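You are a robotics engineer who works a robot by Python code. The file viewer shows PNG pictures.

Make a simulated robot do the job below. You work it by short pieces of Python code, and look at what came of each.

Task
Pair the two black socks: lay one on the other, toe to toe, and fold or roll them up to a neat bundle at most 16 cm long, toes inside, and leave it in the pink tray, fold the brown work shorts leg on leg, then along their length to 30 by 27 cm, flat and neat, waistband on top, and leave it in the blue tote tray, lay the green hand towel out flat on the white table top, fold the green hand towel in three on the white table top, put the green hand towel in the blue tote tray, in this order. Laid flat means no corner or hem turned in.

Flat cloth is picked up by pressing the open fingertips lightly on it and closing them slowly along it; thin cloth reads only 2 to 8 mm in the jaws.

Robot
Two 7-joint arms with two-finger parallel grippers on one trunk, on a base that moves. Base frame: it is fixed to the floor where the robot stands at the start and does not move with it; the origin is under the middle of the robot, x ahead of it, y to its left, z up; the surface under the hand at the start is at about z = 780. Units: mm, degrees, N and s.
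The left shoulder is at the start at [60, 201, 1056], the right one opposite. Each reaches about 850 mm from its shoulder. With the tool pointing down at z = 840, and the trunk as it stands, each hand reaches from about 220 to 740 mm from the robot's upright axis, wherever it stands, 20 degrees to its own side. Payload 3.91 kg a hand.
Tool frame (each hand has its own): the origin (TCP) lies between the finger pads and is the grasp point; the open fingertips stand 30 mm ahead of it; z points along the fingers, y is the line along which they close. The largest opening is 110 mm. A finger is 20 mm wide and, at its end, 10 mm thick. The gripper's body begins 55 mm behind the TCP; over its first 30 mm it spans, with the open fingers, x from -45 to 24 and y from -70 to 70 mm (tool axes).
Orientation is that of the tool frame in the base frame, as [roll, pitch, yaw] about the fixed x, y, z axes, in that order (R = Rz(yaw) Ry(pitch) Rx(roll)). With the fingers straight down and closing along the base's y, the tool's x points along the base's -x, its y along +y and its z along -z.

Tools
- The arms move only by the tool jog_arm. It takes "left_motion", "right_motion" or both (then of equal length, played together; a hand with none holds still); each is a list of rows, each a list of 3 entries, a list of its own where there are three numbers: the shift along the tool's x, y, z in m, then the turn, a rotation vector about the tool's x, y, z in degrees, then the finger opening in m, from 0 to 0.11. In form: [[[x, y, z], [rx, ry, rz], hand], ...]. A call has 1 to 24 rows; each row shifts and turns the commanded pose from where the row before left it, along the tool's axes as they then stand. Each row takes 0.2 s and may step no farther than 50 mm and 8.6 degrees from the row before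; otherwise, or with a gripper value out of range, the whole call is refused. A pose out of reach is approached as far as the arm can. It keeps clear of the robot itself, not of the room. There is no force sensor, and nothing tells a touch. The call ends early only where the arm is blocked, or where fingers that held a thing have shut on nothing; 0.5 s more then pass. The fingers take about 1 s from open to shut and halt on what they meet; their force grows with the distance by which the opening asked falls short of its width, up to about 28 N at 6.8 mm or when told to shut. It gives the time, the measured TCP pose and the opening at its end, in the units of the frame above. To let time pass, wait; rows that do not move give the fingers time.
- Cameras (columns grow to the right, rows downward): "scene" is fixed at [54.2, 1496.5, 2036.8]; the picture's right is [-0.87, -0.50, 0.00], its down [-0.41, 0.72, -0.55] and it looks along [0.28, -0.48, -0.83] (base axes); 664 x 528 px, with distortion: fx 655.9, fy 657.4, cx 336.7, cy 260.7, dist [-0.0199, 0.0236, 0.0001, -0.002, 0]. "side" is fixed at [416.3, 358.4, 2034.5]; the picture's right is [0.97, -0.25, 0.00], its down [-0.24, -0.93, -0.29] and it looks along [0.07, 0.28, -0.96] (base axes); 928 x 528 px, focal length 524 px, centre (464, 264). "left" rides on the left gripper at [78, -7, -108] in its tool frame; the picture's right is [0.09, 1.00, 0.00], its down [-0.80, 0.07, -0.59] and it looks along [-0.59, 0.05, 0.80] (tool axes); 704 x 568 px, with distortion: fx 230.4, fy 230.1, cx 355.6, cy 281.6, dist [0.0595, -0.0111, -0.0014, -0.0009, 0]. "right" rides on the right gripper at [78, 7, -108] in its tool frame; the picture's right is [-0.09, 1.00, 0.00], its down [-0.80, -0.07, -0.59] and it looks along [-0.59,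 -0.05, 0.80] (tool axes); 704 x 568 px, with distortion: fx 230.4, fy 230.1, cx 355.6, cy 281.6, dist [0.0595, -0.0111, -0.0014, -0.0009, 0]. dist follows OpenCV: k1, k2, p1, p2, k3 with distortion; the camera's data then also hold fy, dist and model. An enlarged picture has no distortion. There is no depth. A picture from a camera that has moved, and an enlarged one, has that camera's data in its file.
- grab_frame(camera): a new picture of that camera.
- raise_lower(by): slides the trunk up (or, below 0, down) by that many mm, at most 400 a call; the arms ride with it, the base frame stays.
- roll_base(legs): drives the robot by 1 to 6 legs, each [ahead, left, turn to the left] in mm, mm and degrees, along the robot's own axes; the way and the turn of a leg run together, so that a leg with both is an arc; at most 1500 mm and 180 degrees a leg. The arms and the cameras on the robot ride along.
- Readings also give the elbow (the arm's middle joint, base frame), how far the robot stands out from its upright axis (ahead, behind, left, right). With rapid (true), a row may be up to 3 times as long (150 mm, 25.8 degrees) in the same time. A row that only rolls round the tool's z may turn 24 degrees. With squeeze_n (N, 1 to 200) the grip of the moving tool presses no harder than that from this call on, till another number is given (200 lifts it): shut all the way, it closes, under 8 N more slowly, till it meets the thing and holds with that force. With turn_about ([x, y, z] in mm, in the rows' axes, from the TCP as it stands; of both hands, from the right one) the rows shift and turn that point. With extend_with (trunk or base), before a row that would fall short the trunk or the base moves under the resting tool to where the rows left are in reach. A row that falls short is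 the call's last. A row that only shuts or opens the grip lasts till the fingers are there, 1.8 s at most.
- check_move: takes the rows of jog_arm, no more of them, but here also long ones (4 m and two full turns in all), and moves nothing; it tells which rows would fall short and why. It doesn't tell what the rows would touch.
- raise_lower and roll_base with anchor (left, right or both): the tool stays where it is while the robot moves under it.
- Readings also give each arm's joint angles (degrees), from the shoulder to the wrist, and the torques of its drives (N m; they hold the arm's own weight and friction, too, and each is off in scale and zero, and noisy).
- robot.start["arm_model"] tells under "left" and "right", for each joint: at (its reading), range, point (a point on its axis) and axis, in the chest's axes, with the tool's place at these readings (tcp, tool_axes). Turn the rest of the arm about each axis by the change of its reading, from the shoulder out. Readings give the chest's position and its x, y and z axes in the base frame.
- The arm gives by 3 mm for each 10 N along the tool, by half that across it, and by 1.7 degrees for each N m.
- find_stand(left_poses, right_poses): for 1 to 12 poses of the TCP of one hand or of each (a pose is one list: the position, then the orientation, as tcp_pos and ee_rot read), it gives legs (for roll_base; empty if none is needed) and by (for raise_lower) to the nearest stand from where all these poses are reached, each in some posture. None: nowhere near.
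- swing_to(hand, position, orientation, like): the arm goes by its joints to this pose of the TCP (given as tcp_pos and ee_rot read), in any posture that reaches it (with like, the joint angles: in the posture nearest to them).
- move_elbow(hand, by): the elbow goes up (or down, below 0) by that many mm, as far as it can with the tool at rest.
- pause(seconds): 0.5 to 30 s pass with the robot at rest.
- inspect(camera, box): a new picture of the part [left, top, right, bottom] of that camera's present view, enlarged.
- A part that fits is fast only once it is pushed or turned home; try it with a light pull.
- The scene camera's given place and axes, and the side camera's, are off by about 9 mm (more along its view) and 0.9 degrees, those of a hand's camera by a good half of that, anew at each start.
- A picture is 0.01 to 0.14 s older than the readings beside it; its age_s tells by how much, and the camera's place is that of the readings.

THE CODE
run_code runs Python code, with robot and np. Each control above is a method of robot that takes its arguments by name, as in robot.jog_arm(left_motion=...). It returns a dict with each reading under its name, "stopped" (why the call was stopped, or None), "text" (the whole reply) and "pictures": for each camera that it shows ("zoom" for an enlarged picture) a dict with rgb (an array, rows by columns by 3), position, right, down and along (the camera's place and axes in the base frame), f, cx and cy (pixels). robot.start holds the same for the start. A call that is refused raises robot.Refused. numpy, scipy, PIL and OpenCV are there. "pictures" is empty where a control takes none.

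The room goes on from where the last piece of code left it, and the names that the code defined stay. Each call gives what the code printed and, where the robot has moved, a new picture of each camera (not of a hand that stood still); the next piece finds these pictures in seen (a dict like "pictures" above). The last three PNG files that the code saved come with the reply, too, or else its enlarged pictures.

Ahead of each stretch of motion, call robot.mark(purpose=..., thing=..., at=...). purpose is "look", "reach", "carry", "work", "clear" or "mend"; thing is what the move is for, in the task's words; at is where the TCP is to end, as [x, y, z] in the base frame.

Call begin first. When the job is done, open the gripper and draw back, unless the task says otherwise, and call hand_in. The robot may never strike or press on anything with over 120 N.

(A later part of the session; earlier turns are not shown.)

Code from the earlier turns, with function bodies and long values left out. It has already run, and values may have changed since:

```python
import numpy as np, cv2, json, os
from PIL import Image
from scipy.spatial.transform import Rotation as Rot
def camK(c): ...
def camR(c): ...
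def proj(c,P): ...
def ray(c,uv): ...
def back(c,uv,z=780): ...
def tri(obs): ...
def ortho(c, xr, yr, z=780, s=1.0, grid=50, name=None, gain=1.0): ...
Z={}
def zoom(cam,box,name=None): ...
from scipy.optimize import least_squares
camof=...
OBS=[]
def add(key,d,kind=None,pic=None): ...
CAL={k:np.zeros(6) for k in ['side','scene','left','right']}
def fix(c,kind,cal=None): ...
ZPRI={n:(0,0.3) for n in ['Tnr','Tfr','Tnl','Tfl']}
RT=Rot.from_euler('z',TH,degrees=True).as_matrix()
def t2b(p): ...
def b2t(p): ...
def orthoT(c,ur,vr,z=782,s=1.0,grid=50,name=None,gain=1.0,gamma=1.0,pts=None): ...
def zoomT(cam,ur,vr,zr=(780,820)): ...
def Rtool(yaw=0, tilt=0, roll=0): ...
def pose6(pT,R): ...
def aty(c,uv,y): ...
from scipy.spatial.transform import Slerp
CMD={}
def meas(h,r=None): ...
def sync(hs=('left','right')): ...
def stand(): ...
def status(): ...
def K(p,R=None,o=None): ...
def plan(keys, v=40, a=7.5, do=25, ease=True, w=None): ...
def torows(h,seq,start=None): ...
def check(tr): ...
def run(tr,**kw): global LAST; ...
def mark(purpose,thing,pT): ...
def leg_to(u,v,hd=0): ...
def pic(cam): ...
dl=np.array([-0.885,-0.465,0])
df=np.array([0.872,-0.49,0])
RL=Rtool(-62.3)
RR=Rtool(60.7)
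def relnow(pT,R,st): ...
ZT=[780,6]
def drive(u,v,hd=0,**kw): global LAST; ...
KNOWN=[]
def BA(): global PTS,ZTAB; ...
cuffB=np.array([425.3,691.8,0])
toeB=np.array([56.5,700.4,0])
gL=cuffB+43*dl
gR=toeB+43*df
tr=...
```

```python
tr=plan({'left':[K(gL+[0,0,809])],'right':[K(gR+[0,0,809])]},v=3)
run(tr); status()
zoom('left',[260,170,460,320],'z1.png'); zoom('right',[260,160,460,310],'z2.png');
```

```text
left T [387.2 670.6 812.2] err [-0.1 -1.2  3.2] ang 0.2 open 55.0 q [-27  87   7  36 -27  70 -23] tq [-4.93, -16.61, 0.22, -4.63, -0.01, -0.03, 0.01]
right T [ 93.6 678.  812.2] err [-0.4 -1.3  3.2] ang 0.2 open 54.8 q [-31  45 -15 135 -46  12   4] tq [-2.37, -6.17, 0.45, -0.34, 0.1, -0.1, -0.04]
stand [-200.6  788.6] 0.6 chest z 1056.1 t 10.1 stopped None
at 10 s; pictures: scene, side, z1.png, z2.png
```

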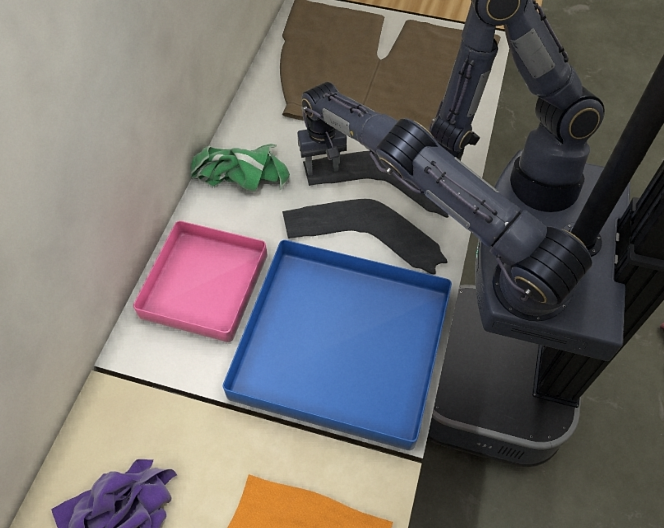

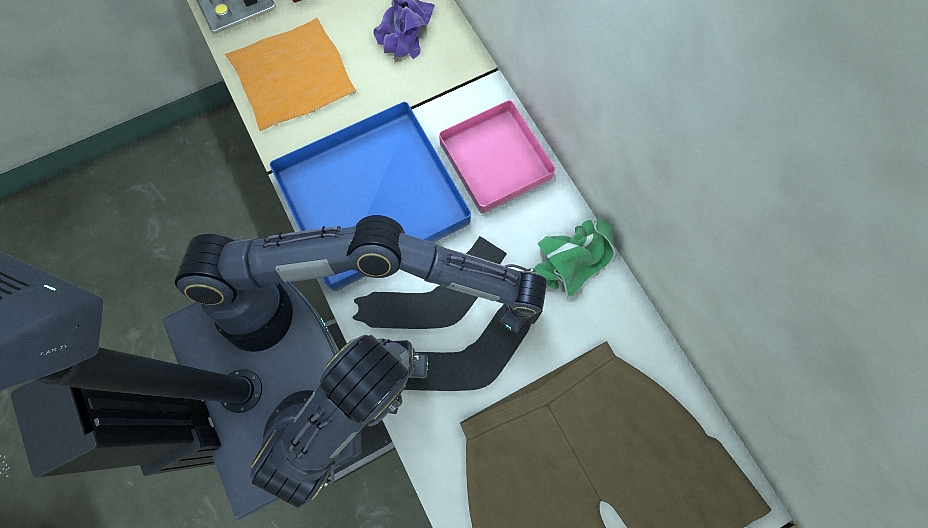

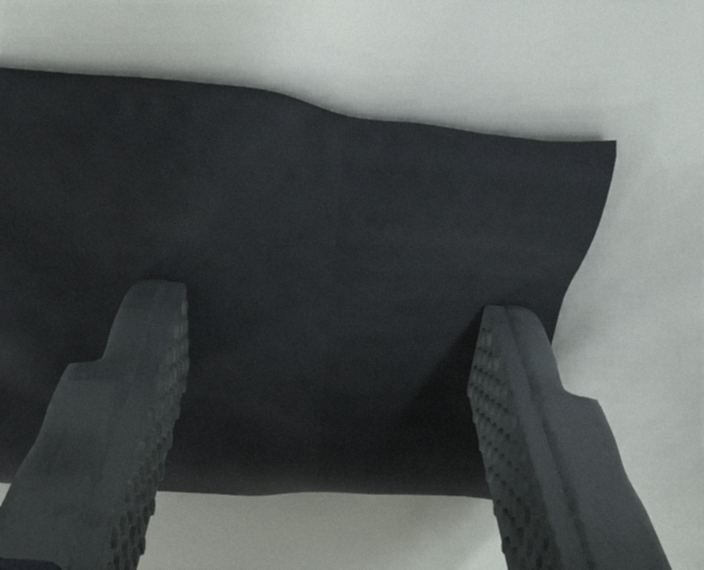

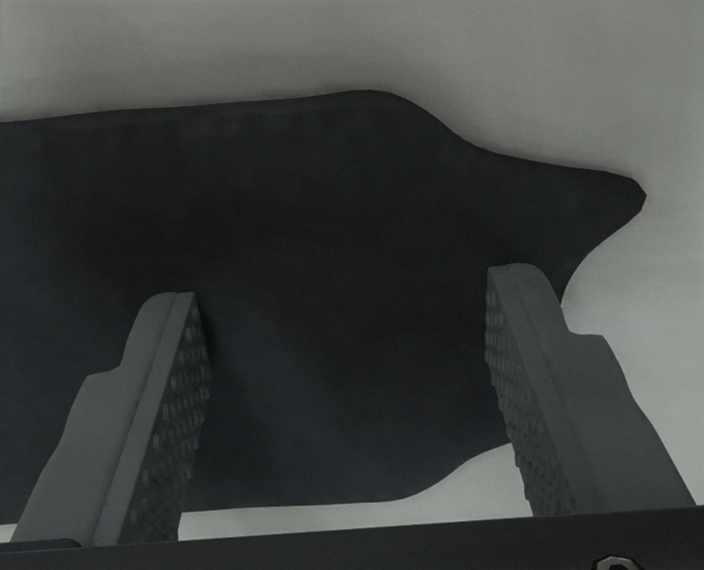

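```python
def pinch_tr(spec,n=8,last=0):
    # spec: {hand:(shift vector in table frame)}; fingers lead the arm by a row
    tr={}
    for h,sh in spec.items():
        p,R,o=CMD[h]; d=RT@np.array(sh,float); seq=[]
        for i in range(1,n+3):
            seq.append((p+d*np.clip((i-0.7)/n,0,1),R,o+(last-o)*min(1,i/n)))
        tr[h]=seq
    return tr
mark('reach','black sock',gL+24*dl+[0,0,810])
run(pinch_tr({'left':24*dl+[0,0,1],'right':24*df+[0,0,1]})); status()
zoom('left',[240,150,480,330],'z1.png'); zoom('right',[240,140,480,320],'z2.png');
```

```text
left T [367.1 659.6 812.3] err [ 1.1 -1.1  2.3] ang 0.5 open 3.4 q [-28  84   7  42 -27  66 -19] tq [-5.57, -16.7, 0.44, -4.17, 0.34, 0.08, 0.06]
right T [114.  667.1 812.4] err [-1.  -0.5  2.4] ang 0.3 open 3.6 q [-24  44 -12 132 -45  15  -1] tq [-1.67, -7.73, -0.05, -2.78, 0.09, 0.07, -0.12]
stand [-200.6  788.7] 0.6 chest z 1055.8 t 12.7 stopped None
at 13 s; pictures: scene, right, left, side, z1.png, z2.png
```

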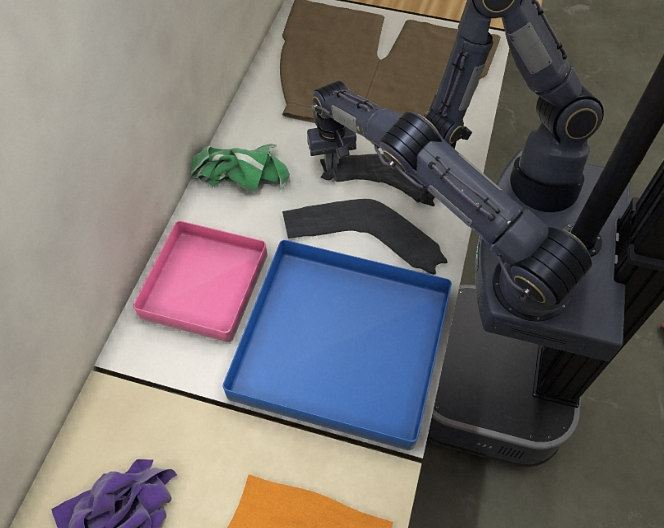

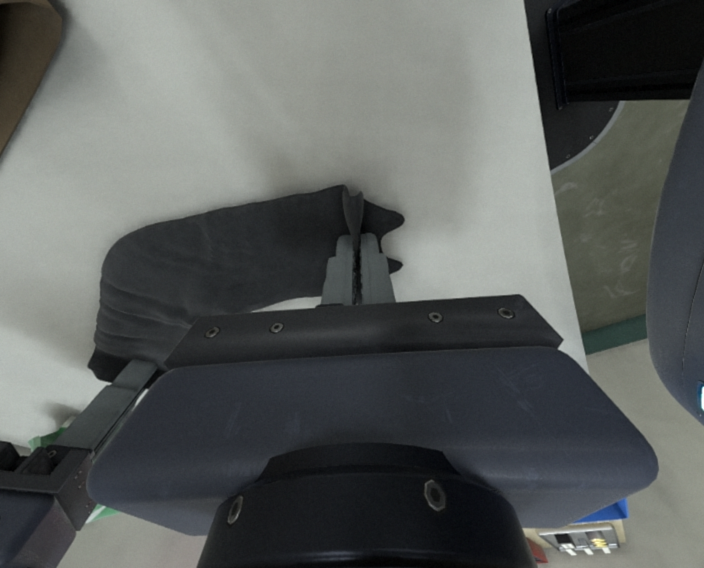

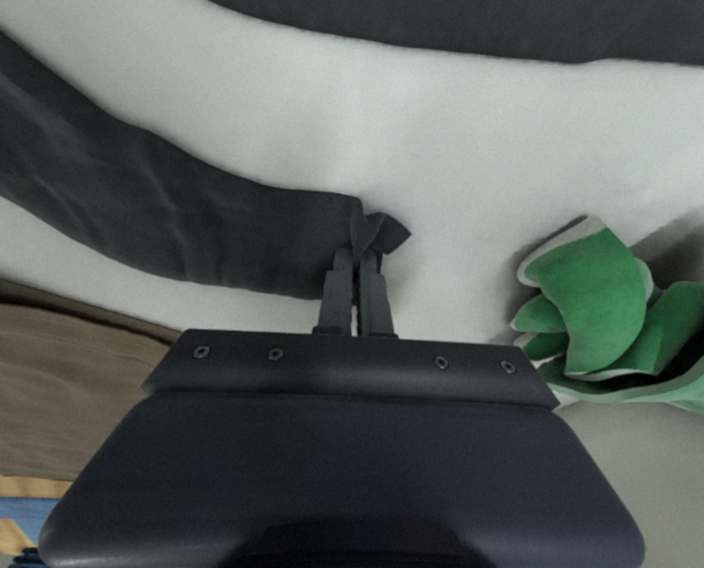

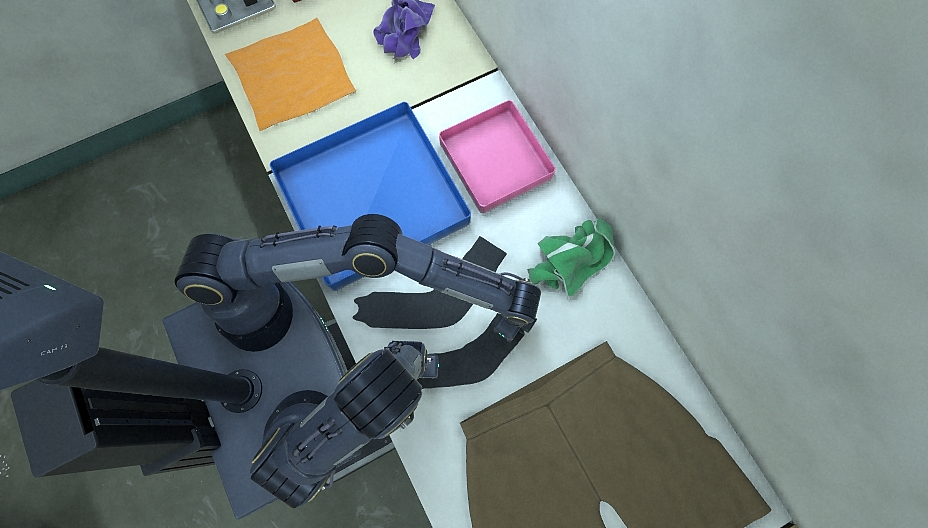

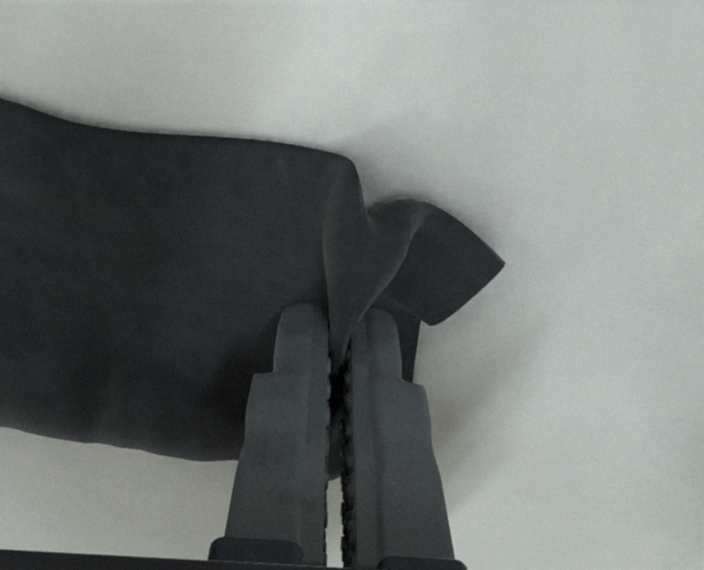

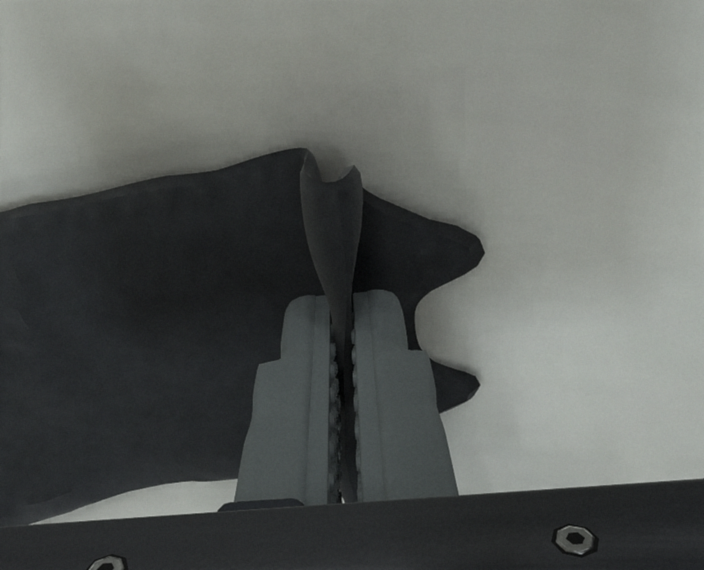

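```python
hL=gL+24*dl; hR=gR+24*df
SH=np.array([-0.5,164.8,0])
mark('carry','black sock',hL+SH+[0,0,818])
ks=lambda h:[K(h+[0,8,865]),K(h+[0,60,905]),K(h+[0,125,905])]
tr=plan({'left':ks(hL),'right':ks(hR)},v=25)
run(tr); status()
zoom('scene',[270,135,480,290],'z1.png'); zoom('side',[330,215,560,400],'z2.png');
```

```text
left T [365.7 785.3 904.5] err [-0.3 -0.4 -0.5] ang 0.3 open 3.4 q [-20  61   6  65 -27  65 -25] tq [-6.73, -17.22, 1.1, -6.26, -0.01, 0.0, 0.09]
right T [115.2 791.4 904.9] err [ 0.2 -1.2 -0.1] ang 0.2 open 3.6 q [-35  37   5 119 -29  40   4] tq [-2.58, -9.54, 1.04, -3.24, 0.07, -0.02, -0.08]
stand [-200.6  788.6] 0.6 chest z 1055.7 t 15.1 stopped None
at 15 s; pictures: scene, right, left, side, z1.png, z2.png
```

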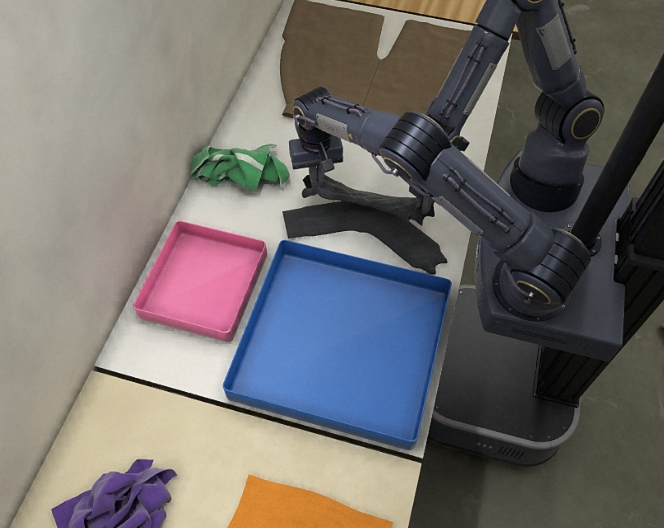

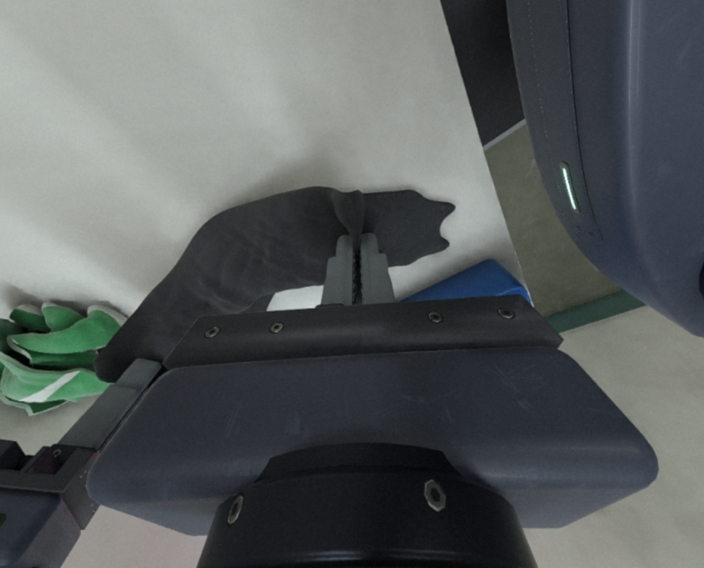

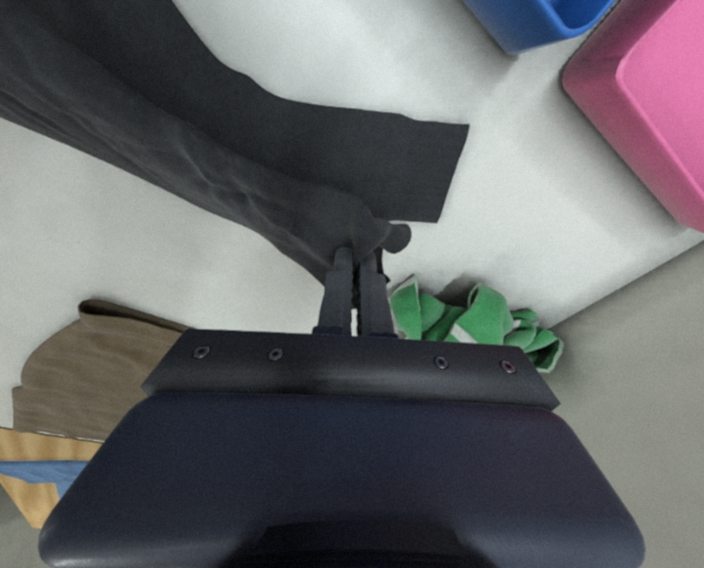

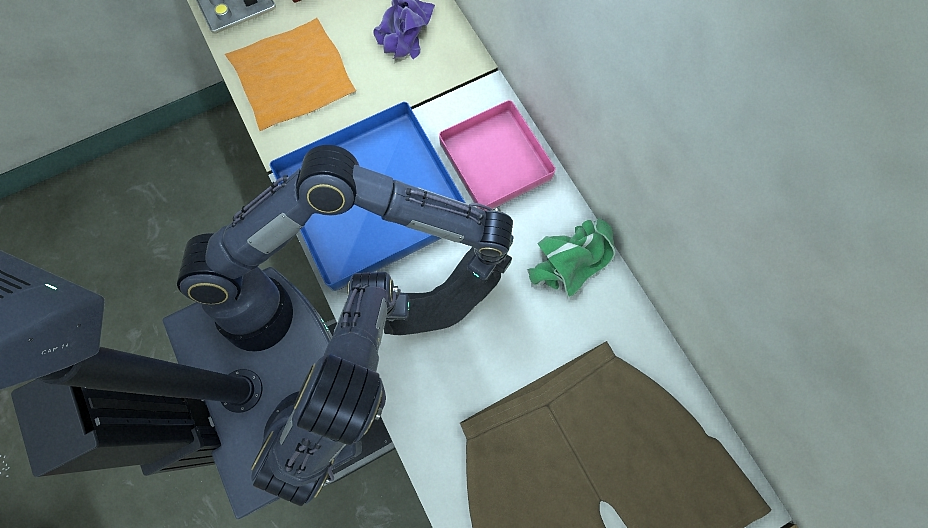

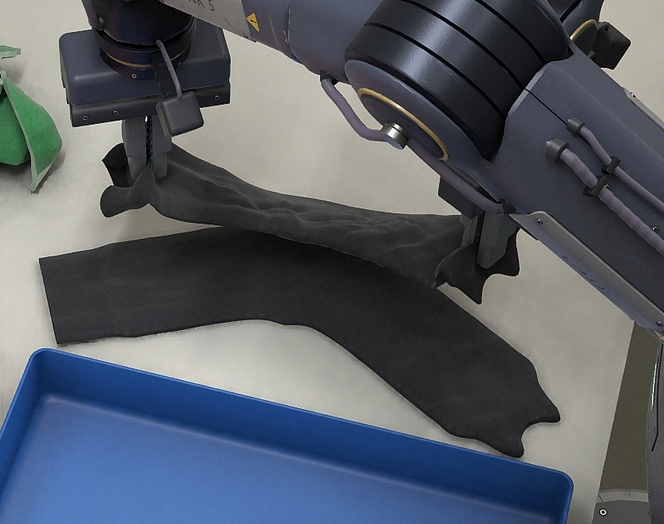

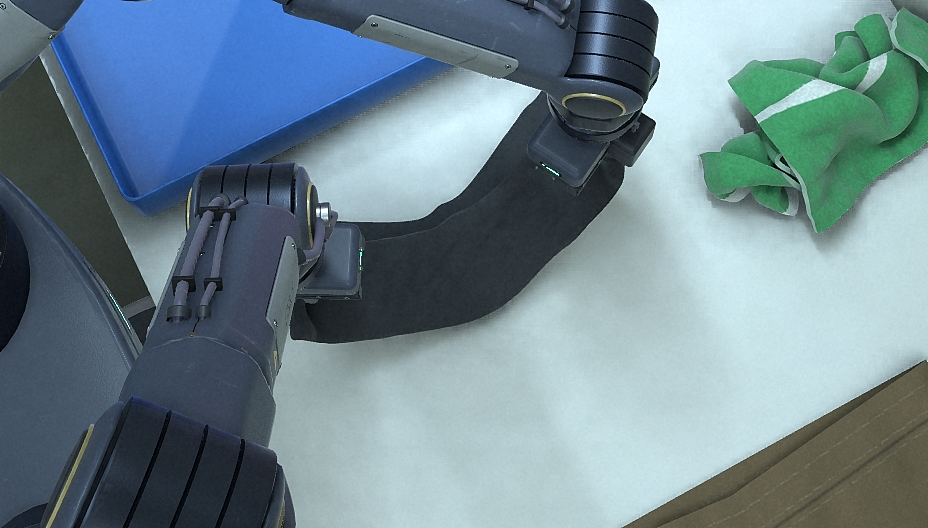

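```python
ks=lambda h:[K(h+[0,134,866]),K(h+SH+[0,-10,836]),K(h+SH+[0,0,817])]
tr=plan({'left':ks(hL),'right':ks(hR)},v=[18,15,12])
run(tr); status()
zoom('scene',[270,135,480,290],'z1.png'); zoom('side',[330,215,560,400],'z2.png');
```

```text
left T [365.3 825.5 817. ] err [-0.2  0.   0. ] ang 0.3 open 3.4 q [-14  66   4  70 -29  53 -27] tq [-6.5, -18.21, 0.79, -5.31, -0.05, -0.02, 0.09]
right T [114.5 831.4 817.3] err [ 0.1 -1.   0.3] ang 0.2 open 3.6 q [-41  55   0 115 -33  27  12] tq [-3.37, -11.74, 1.3, -2.79, 0.11, 0.06, -0.06]
stand [-200.6  788.6] 0.6 chest z 1055.8 t 17.4 stopped None
at 18 s; pictures: scene, right, left, side, z1.png, z2.png
```

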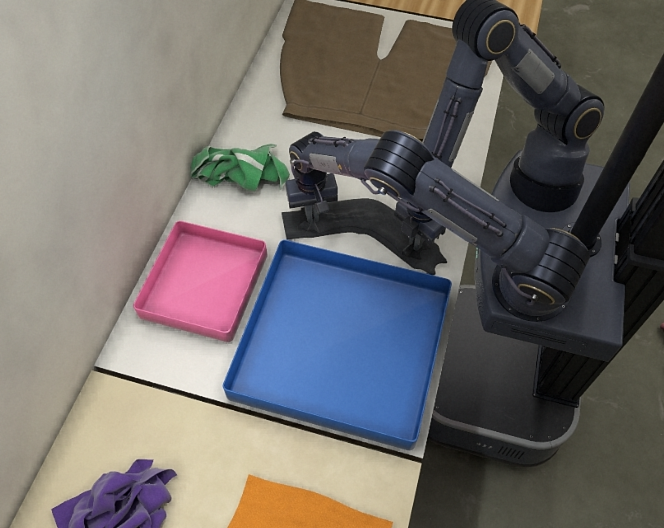

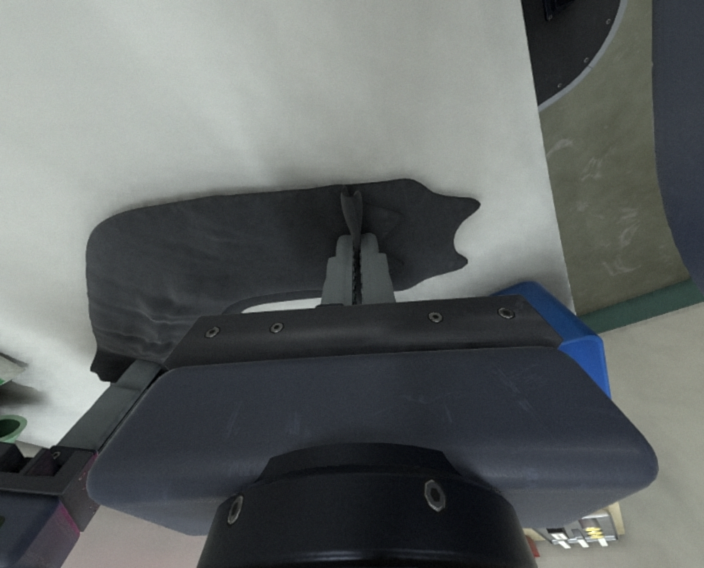

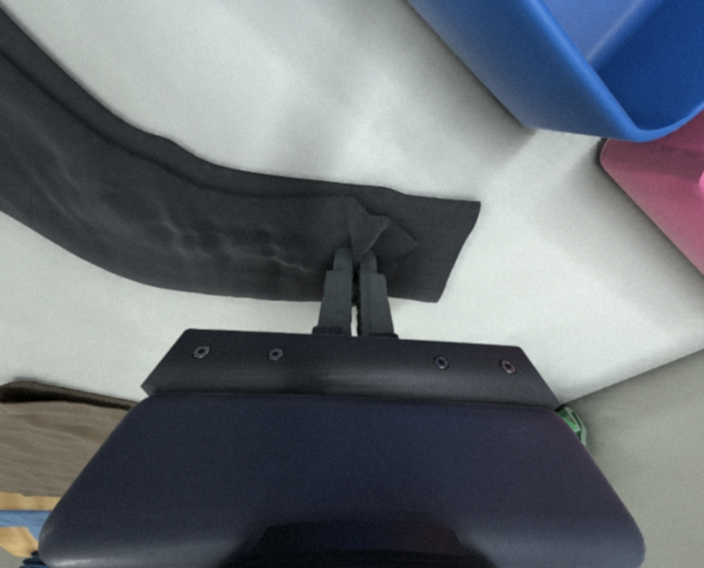

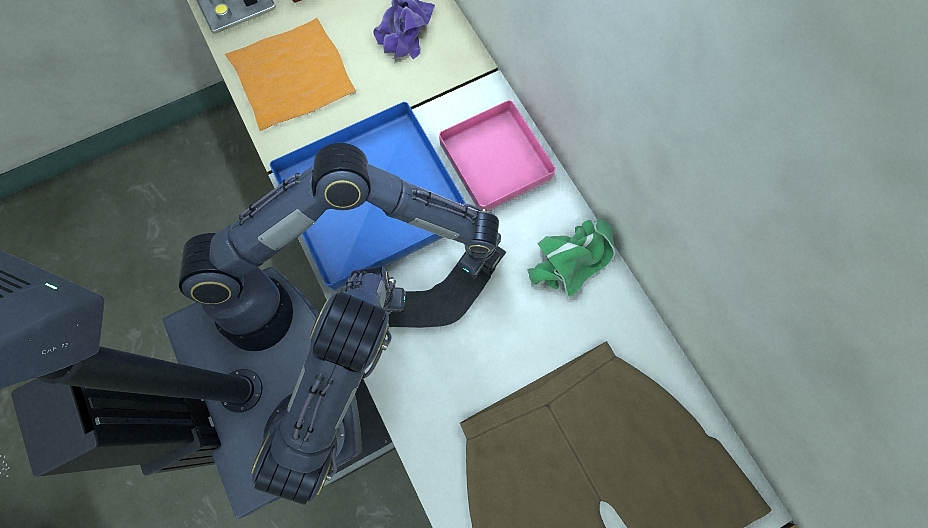

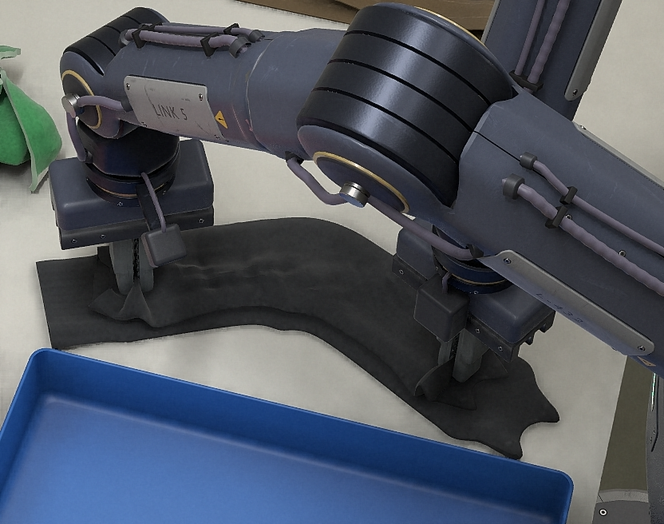

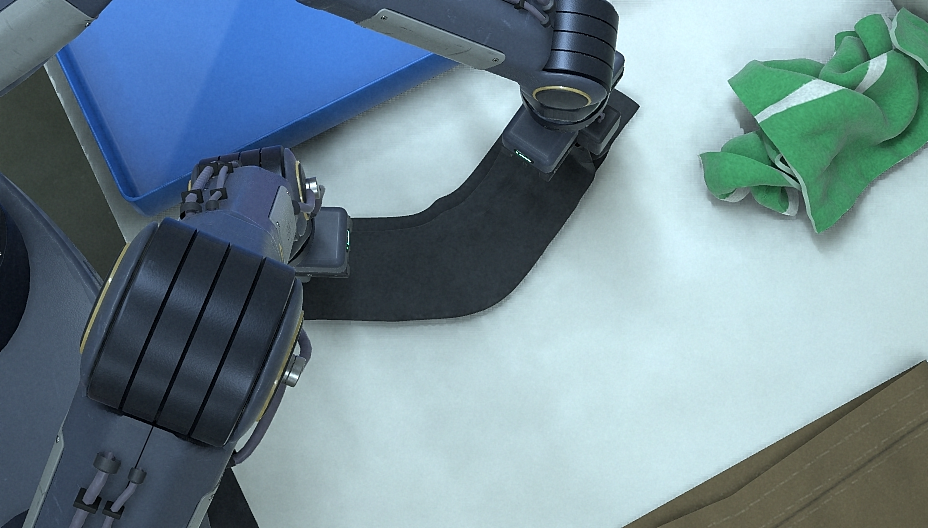

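```python
mark('clear','black sock',gL+SH+[0,0,870])
ks=lambda g:[K(g+SH+[0,2,817],o=55),K(g+SH+[0,2,870])]
tr=plan({'left':ks(gL),'right':ks(gR)},v=[10,25],do=9,ease=False)
run(tr); status()
zoom('scene',[270,165,480,310],'z1.png'); zoom('left',[100,100,560,340],'z2.png'); zoom('right',[100,100,560,340],'z3.png');
```

```text
left T [386.1 838.1 870.2] err [-0.7 -0.5  0.2] ang 0.2 open 54.8 q [-14  63   5  65 -28  61 -31] tq [-6.04, -18.22, 1.39, -5.84, 0.06, 0.01, 0.02]
right T [ 93.9 845.1 870.3] err [ 0.4 -1.1  0.3] ang 0.2 open 54.6 q [-43  47   4 116 -29  35  12] tq [-2.91, -10.36, 1.43, -3.91, 0.18, 0.17, -0.11]
stand [-200.6  788.6] 0.6 chest z 1055.7 t 20.0 stopped None
at 20 s; pictures: scene, right, left, side, z1.png, z2.png, z3.png
```

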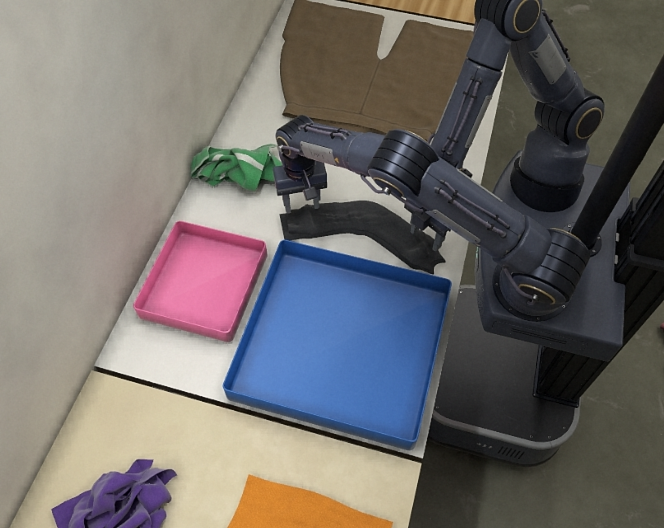

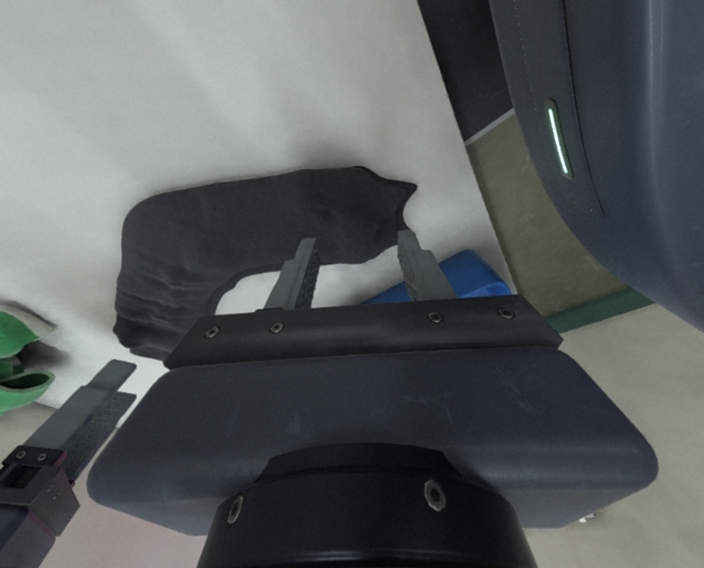

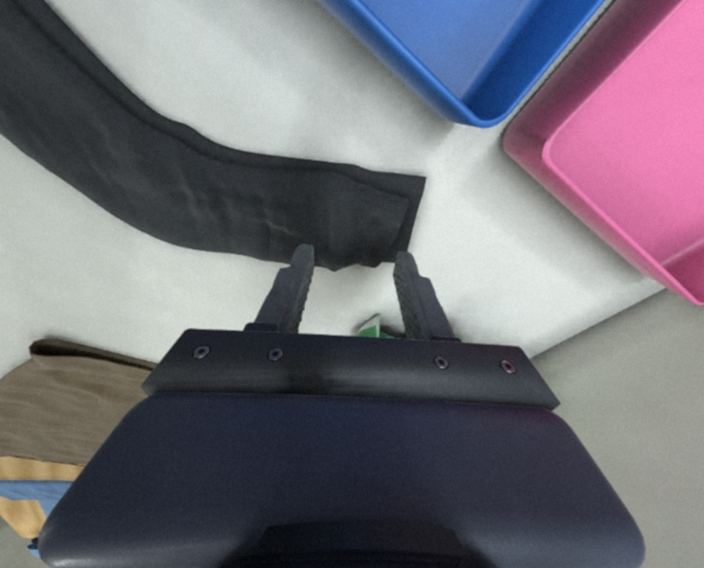

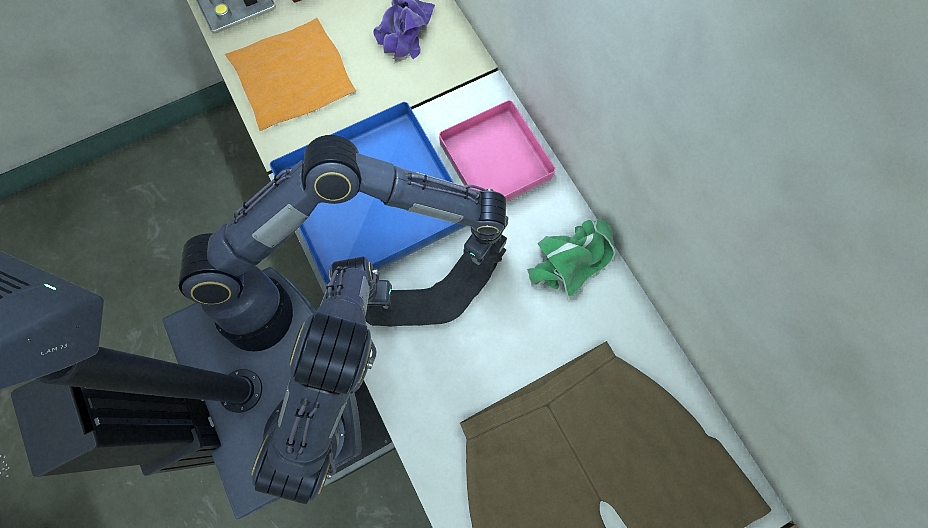

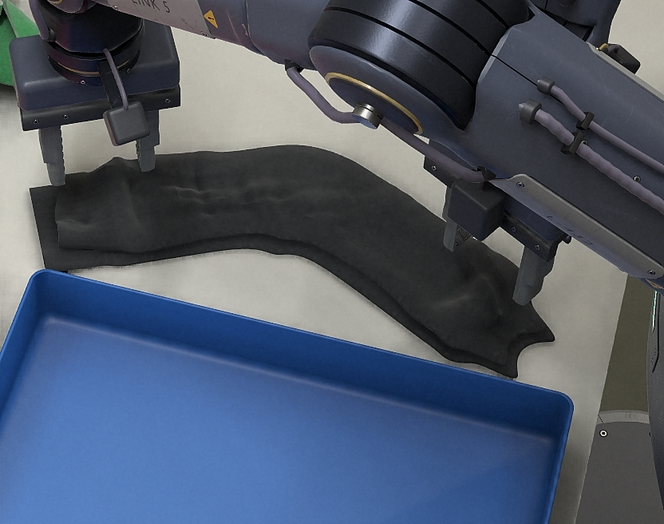

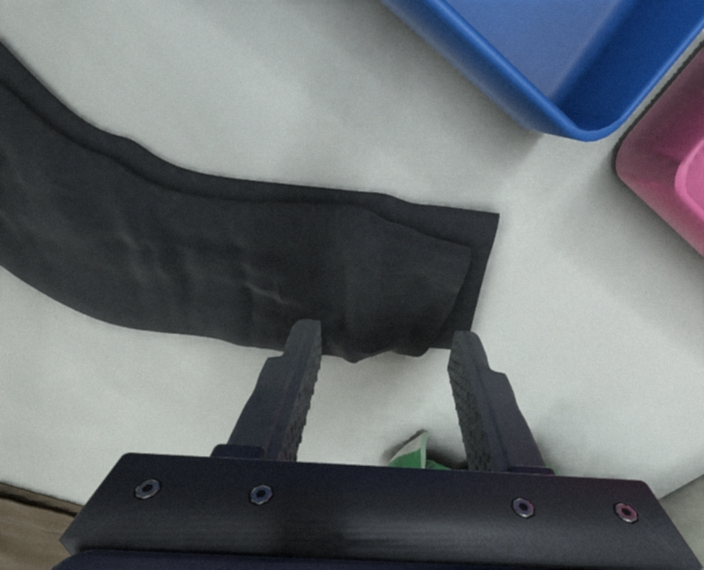

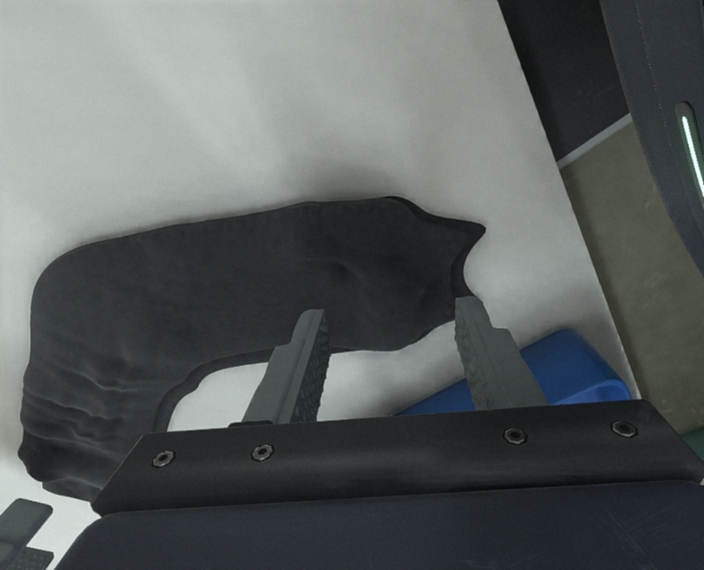

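```python
cr=pic('right'); cl=pic('left'); csc=fix(zoom('scene',[270,165,480,310]),'scene')
a=orthoT(cr,(0,480),(680,930),s=2,z=784,grid=20,gamma=0.6)
b=orthoT(cl,(0,480),(680,930),s=2,z=784,grid=20,gamma=0.6)
c=orthoT(csc,(0,480),(680,930),s=2,z=784,grid=20,gamma=0.6)
Image.fromarray(np.hstack([a,b,c])).save('o1.png')
m=orthoT(fix(Z['s6'],'side'),(0,480),(715,910),s=1,z=780,grid=0)
mk=(m.astype(int).sum(2)<330)&(np.abs(m[...,1].astype(int)-m[...,0])<30)
n,lab=cv2.connectedComponents(mk.astype(np.uint8)); mk=lab==np.argmax(np.bincount(lab.ravel())[1:])+1
ii,jj=np.nonzero(mk); SP=np.c_[480-ii,910-jj].astype(float); print(len(SP),SP.min(0),SP.max(0))
```

```text
36841 [ 34. 724.] [443. 894.]
at 20 s; pictures: o1.png
```

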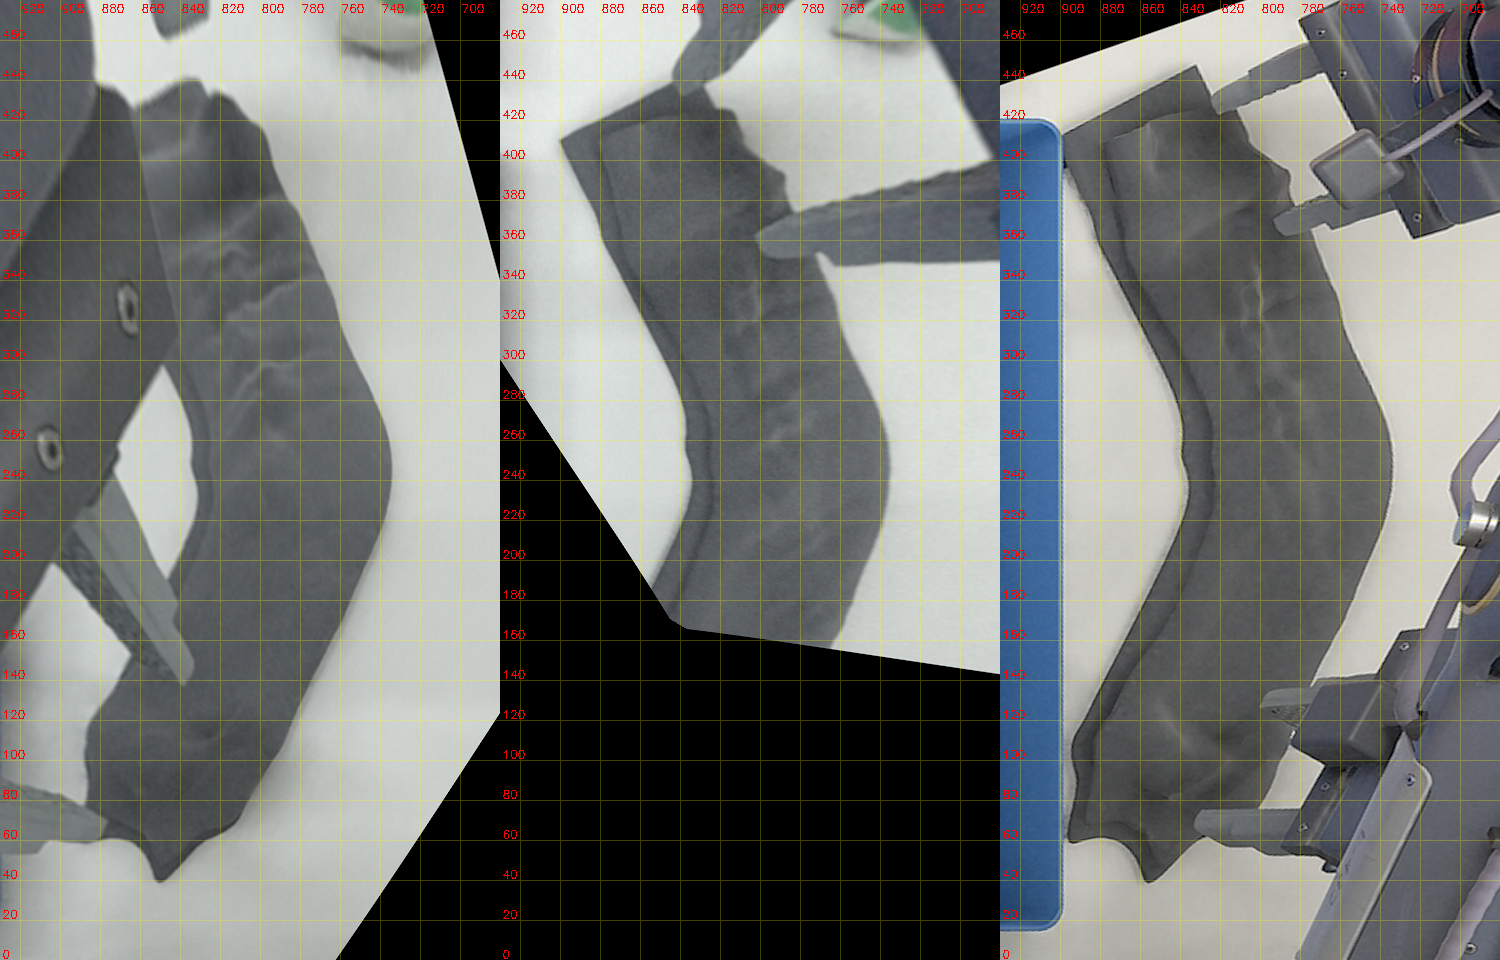

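```python
SP2=SP+[3,6]
def refl(P,p0,ang,side):
    n=np.array([np.cos(np.radians(ang)),np.sin(np.radians(ang))]); d=(P-p0)@n
    m=d*side>0; Q=P.copy(); Q[m]-=2*d[m,None]*n; return Q,m
def simfold(x,P):
    Q,m1=refl(P,np.array([x[0],800]),x[1],-1); Q,m2=refl(Q,np.array([x[2],800]),x[3],1); return Q,m1,m2
Ps=SP2[::7]
toe=(Ps-[58,870])@df[:2]<25
from scipy.spatial import cKDTree
def ev(x,P=Ps):
    Q,m1,m2=simfold(x,P)
    (c,(w,h),a)=cv2.minAreaRect(Q.astype(np.float32))
    H=cv2.convexHull(Q.astype(np.float32))[:,0]; dia=np.max(np.linalg.norm(H[:,None]-H[None],axis=2))
    cov=np.mean(cKDTree(Q[m2&~m1]).query(Q[toe])[0]<4)
    return max(w,h),min(w,h),dia,cov,np.mean(m1&m2),np.ptp(Q[:,0])
best=[]
for u1 in range(150,195,5):
  for a1 in range(-24,-5,3):
    for u2 in range(290,335,5):
      for a2 in range(5,26,3):
        e=ev([u1,a1,u2,a2]); best.append((e[0]+0.7*e[1]+0.5*e[2]+100*(1-e[3])+2000*e[4],u1,a1,u2,a2,*e))
best.sort()
for b in best[:8]: print(np.round(b,2))
def drawfold(x):
    Q,m1,m2=simfold(x,SP2); im=np.full((480,260,3),255,np.uint8)
    for m,col,P in((np.ones(len(Q),bool),(220,220,220),SP2),(~m1&~m2,(90,90,90),Q),(m1,(255,80,80),Q),(m2&~m1,(60,120,255),Q)):
        ov=im.copy(); q=P[m]; 
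        mm=np.zeros(im.shape[:2],np.uint8); mm[np.clip((480-q[:,0]).round().astype(int),0,479),np.clip((930-q[:,1]).round().astype(int),0,259)]=1
        mm=cv2.morphologyEx(mm,cv2.MORPH_CLOSE,np.ones((3,3))); ov[mm>0]=col; im=cv2.addWeighted(ov,.6,im,.4,0)
    return im
Image.fromarray(np.hstack([drawfold(b[1:5]) for b in best[:2]]+[drawfold([172,-15,312,14]),drawfold([180,-18,310,14])])).save('o1.png')
print(ev([172,-15,312,14]),ev([180,-18,310,14]))
```

```text
[328.73 165.   -24.   300.    23.   148.1  136.53 165.81   0.99   0.
 164.93]
[329.06 165.   -18.   305.    11.   156.97 118.91 170.11   1.     0.
 156.89]
[329.2  160.   -21.   300.    17.   163.88 113.85 169.74   1.     0.
 162.49]
[329.34 160.   -21.   300.    11.   159.65 116.04 175.4    1.     0.
 158.49]
[329.65 165.   -21.   305.    17.   163.52 114.8  166.24   1.     0.
 163.  ]
[329.76 160.   -18.   300.    11.   158.14 117.7  175.4    1.     0.
 157.  ]
[330.01 160.   -21.   300.    14.   162.61 114.63 172.79   1.     0.
 161.49]
[330.06 160.   -24.   300.    17.   164.87 113.29 169.74   0.99   0.
 164.  ]
(158.91661071777344, 120.90007019042969, np.float32(163.39995), np.float64(1.0), np.float64(0.006460193805814174), np.float64(158.8397459621556)) (151.7966766357422, 115.042236328125, np.float32(164.51442), np.float64(0.9966101694915255), np.float64(0.024510735322059662), np.float64(151.82400077579885))
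at 20 s; pictures: o1.png
```

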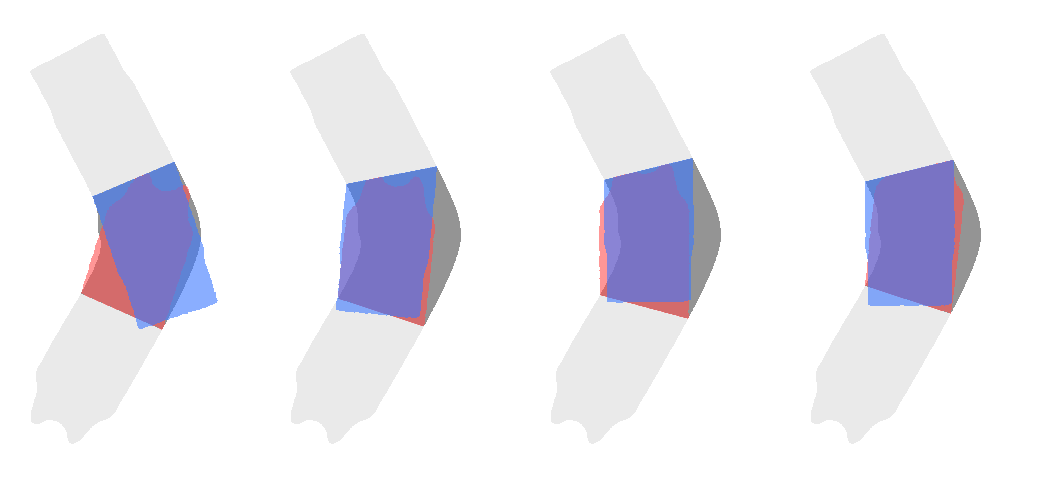

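```python
def toolz(R): return RT.T@R[:,2]
def tooly(R): return RT.T@R[:,1]
def toolx(R): return RT.T@R[:,0]
def Kt(tip,R,o=None): return K(np.array(tip,float)-30*toolz(R),R,o)
def tip(h): return b2t(CMD[h][0])+30*toolz(CMD[h][1])
gT=np.array([58,866,0])+41*df
mark('reach','black socks',gT+[0,0,811])
parkL=np.array([400,990,960.])
tr=plan({'right':[K(gT+[0,0,835],RR,52),K(gT+[0,0,820]),K(gT+[0,0,811])],'left':[K([390,880,930]),K([396,950,955]),K(parkL)]},v=[35,30,15])
run(tr); status()
run(pinch_tr({'right':24*df},n=8)); status()
zoom('right',[240,140,480,320],'z2.png'); zoom('scene',[340,180,480,290],'z1.png');
```

```text
left T [400.  989.1 960.3] err [-0.  -0.9  0.3] ang 0.2 open 54.8 q [ -1  49   7  64 -27  71 -47] tq [-6.12, -16.62, 1.22, -6.36, 0.0, -0.01, 0.08]
right T [ 93.8 845.7 813.8] err [ 0.  -0.2  2.8] ang 0.1 open 51.7 q [-45  56  -1 115 -32  26  16] tq [-2.57, -9.69, 0.71, -2.62, 0.08, -0.27, -0.05]
stand [-200.6  788.6] 0.6 chest z 1056.1 t 22.8 stopped None
left T [399.9 989.2 960.5] err [-0.1 -0.8  0.5] ang 0.2 open 54.8 q [ -1  49   7  64 -27  71 -47] tq [-5.93, -16.71, 1.2, -6.14, -0.02, -0.09, 0.09]
right T [114.3 834.2 813.7] err [-0.4  0.1  2.7] ang 0.2 open 8.0 q [-41  56  -1 114 -33  27  12] tq [-1.32, -9.17, -0.58, -2.55, -0.16, 0.28, -0.08]
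stand [-200.6  788.7] 0.6 chest z 1056.2 t 25.4 stopped None
at 25 s; pictures: scene, right, left, side, z2.png, z1.png
```

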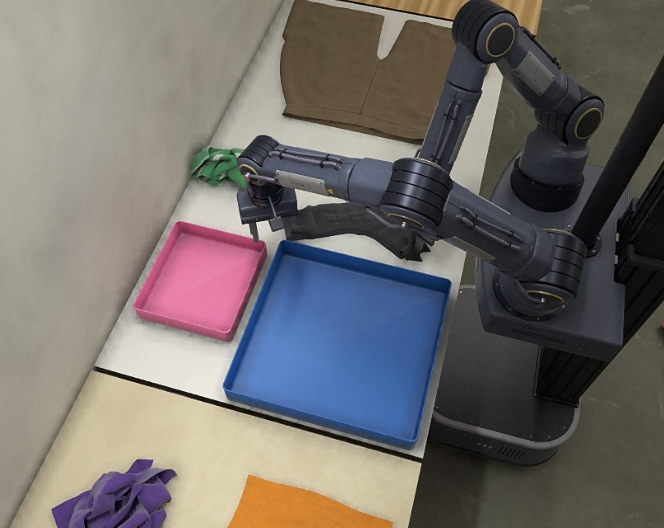

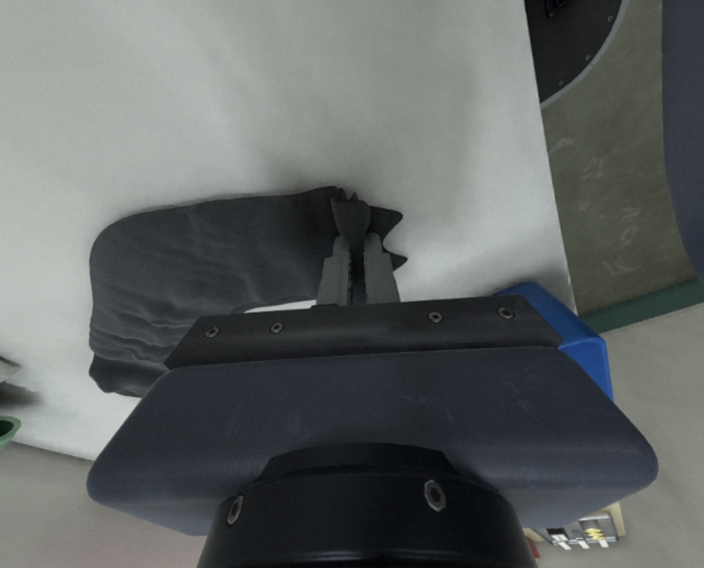

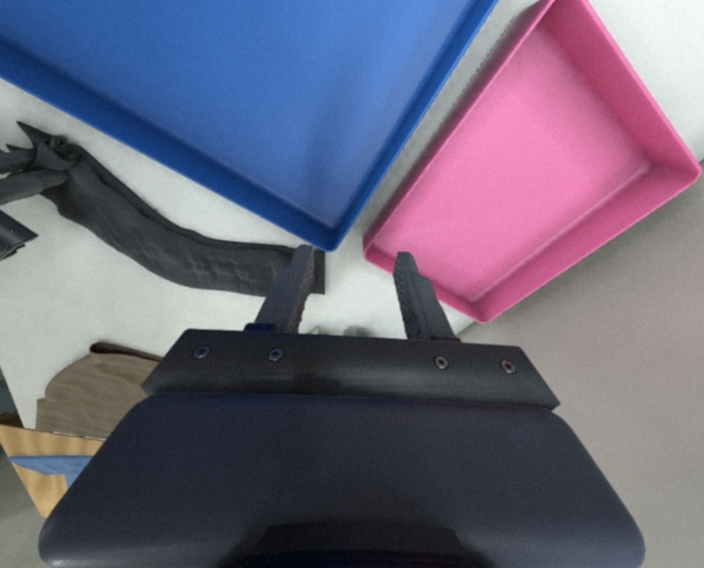

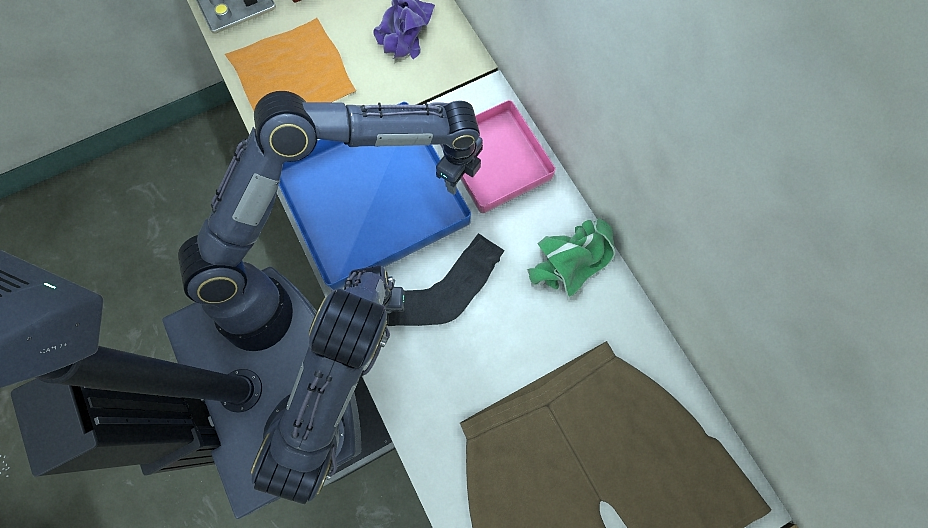

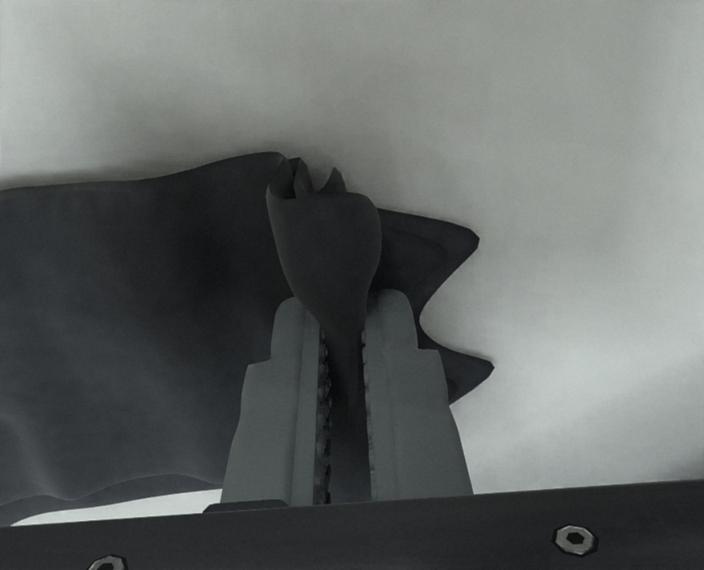

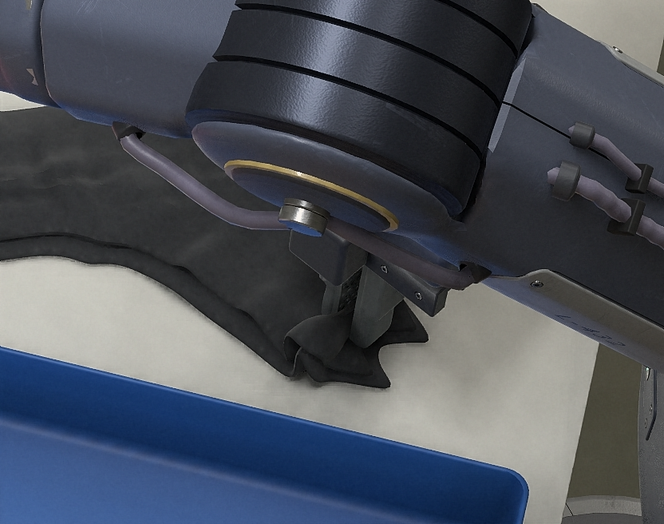

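```python
def foldkeys(h,end,Rend,hgt,n=6,zstart=None,rot=None):
    p0=tip(h).copy(); p0[2]=zstart or 784; R0=CMD[h][1]; end=np.array(end,float)
    sl=Slerp([0,1],Rot.from_matrix([R0,Rend])); ks=[]
    for i in range(1,n+1):
        a=np.pi*i/n; f=(1-np.cos(a))/2
        p=p0+(end-p0)*f; p[2]+=hgt*np.sin(a)
        ks.append(Kt(p,sl(rot(i/n) if rot else i/n).as_matrix()))
    return ks
for tl in (-45,-35):
    Rend=Rtool(90,tl)
    tr=plan({'right':foldkeys('right',[250,800,802],Rend,48)},v=22,a=6)
    r=check(tr)
```

```text
check 11 rows: every row is in reach
check 11 rows: every row is in reach
at 25 s; pictures: scene, side
```

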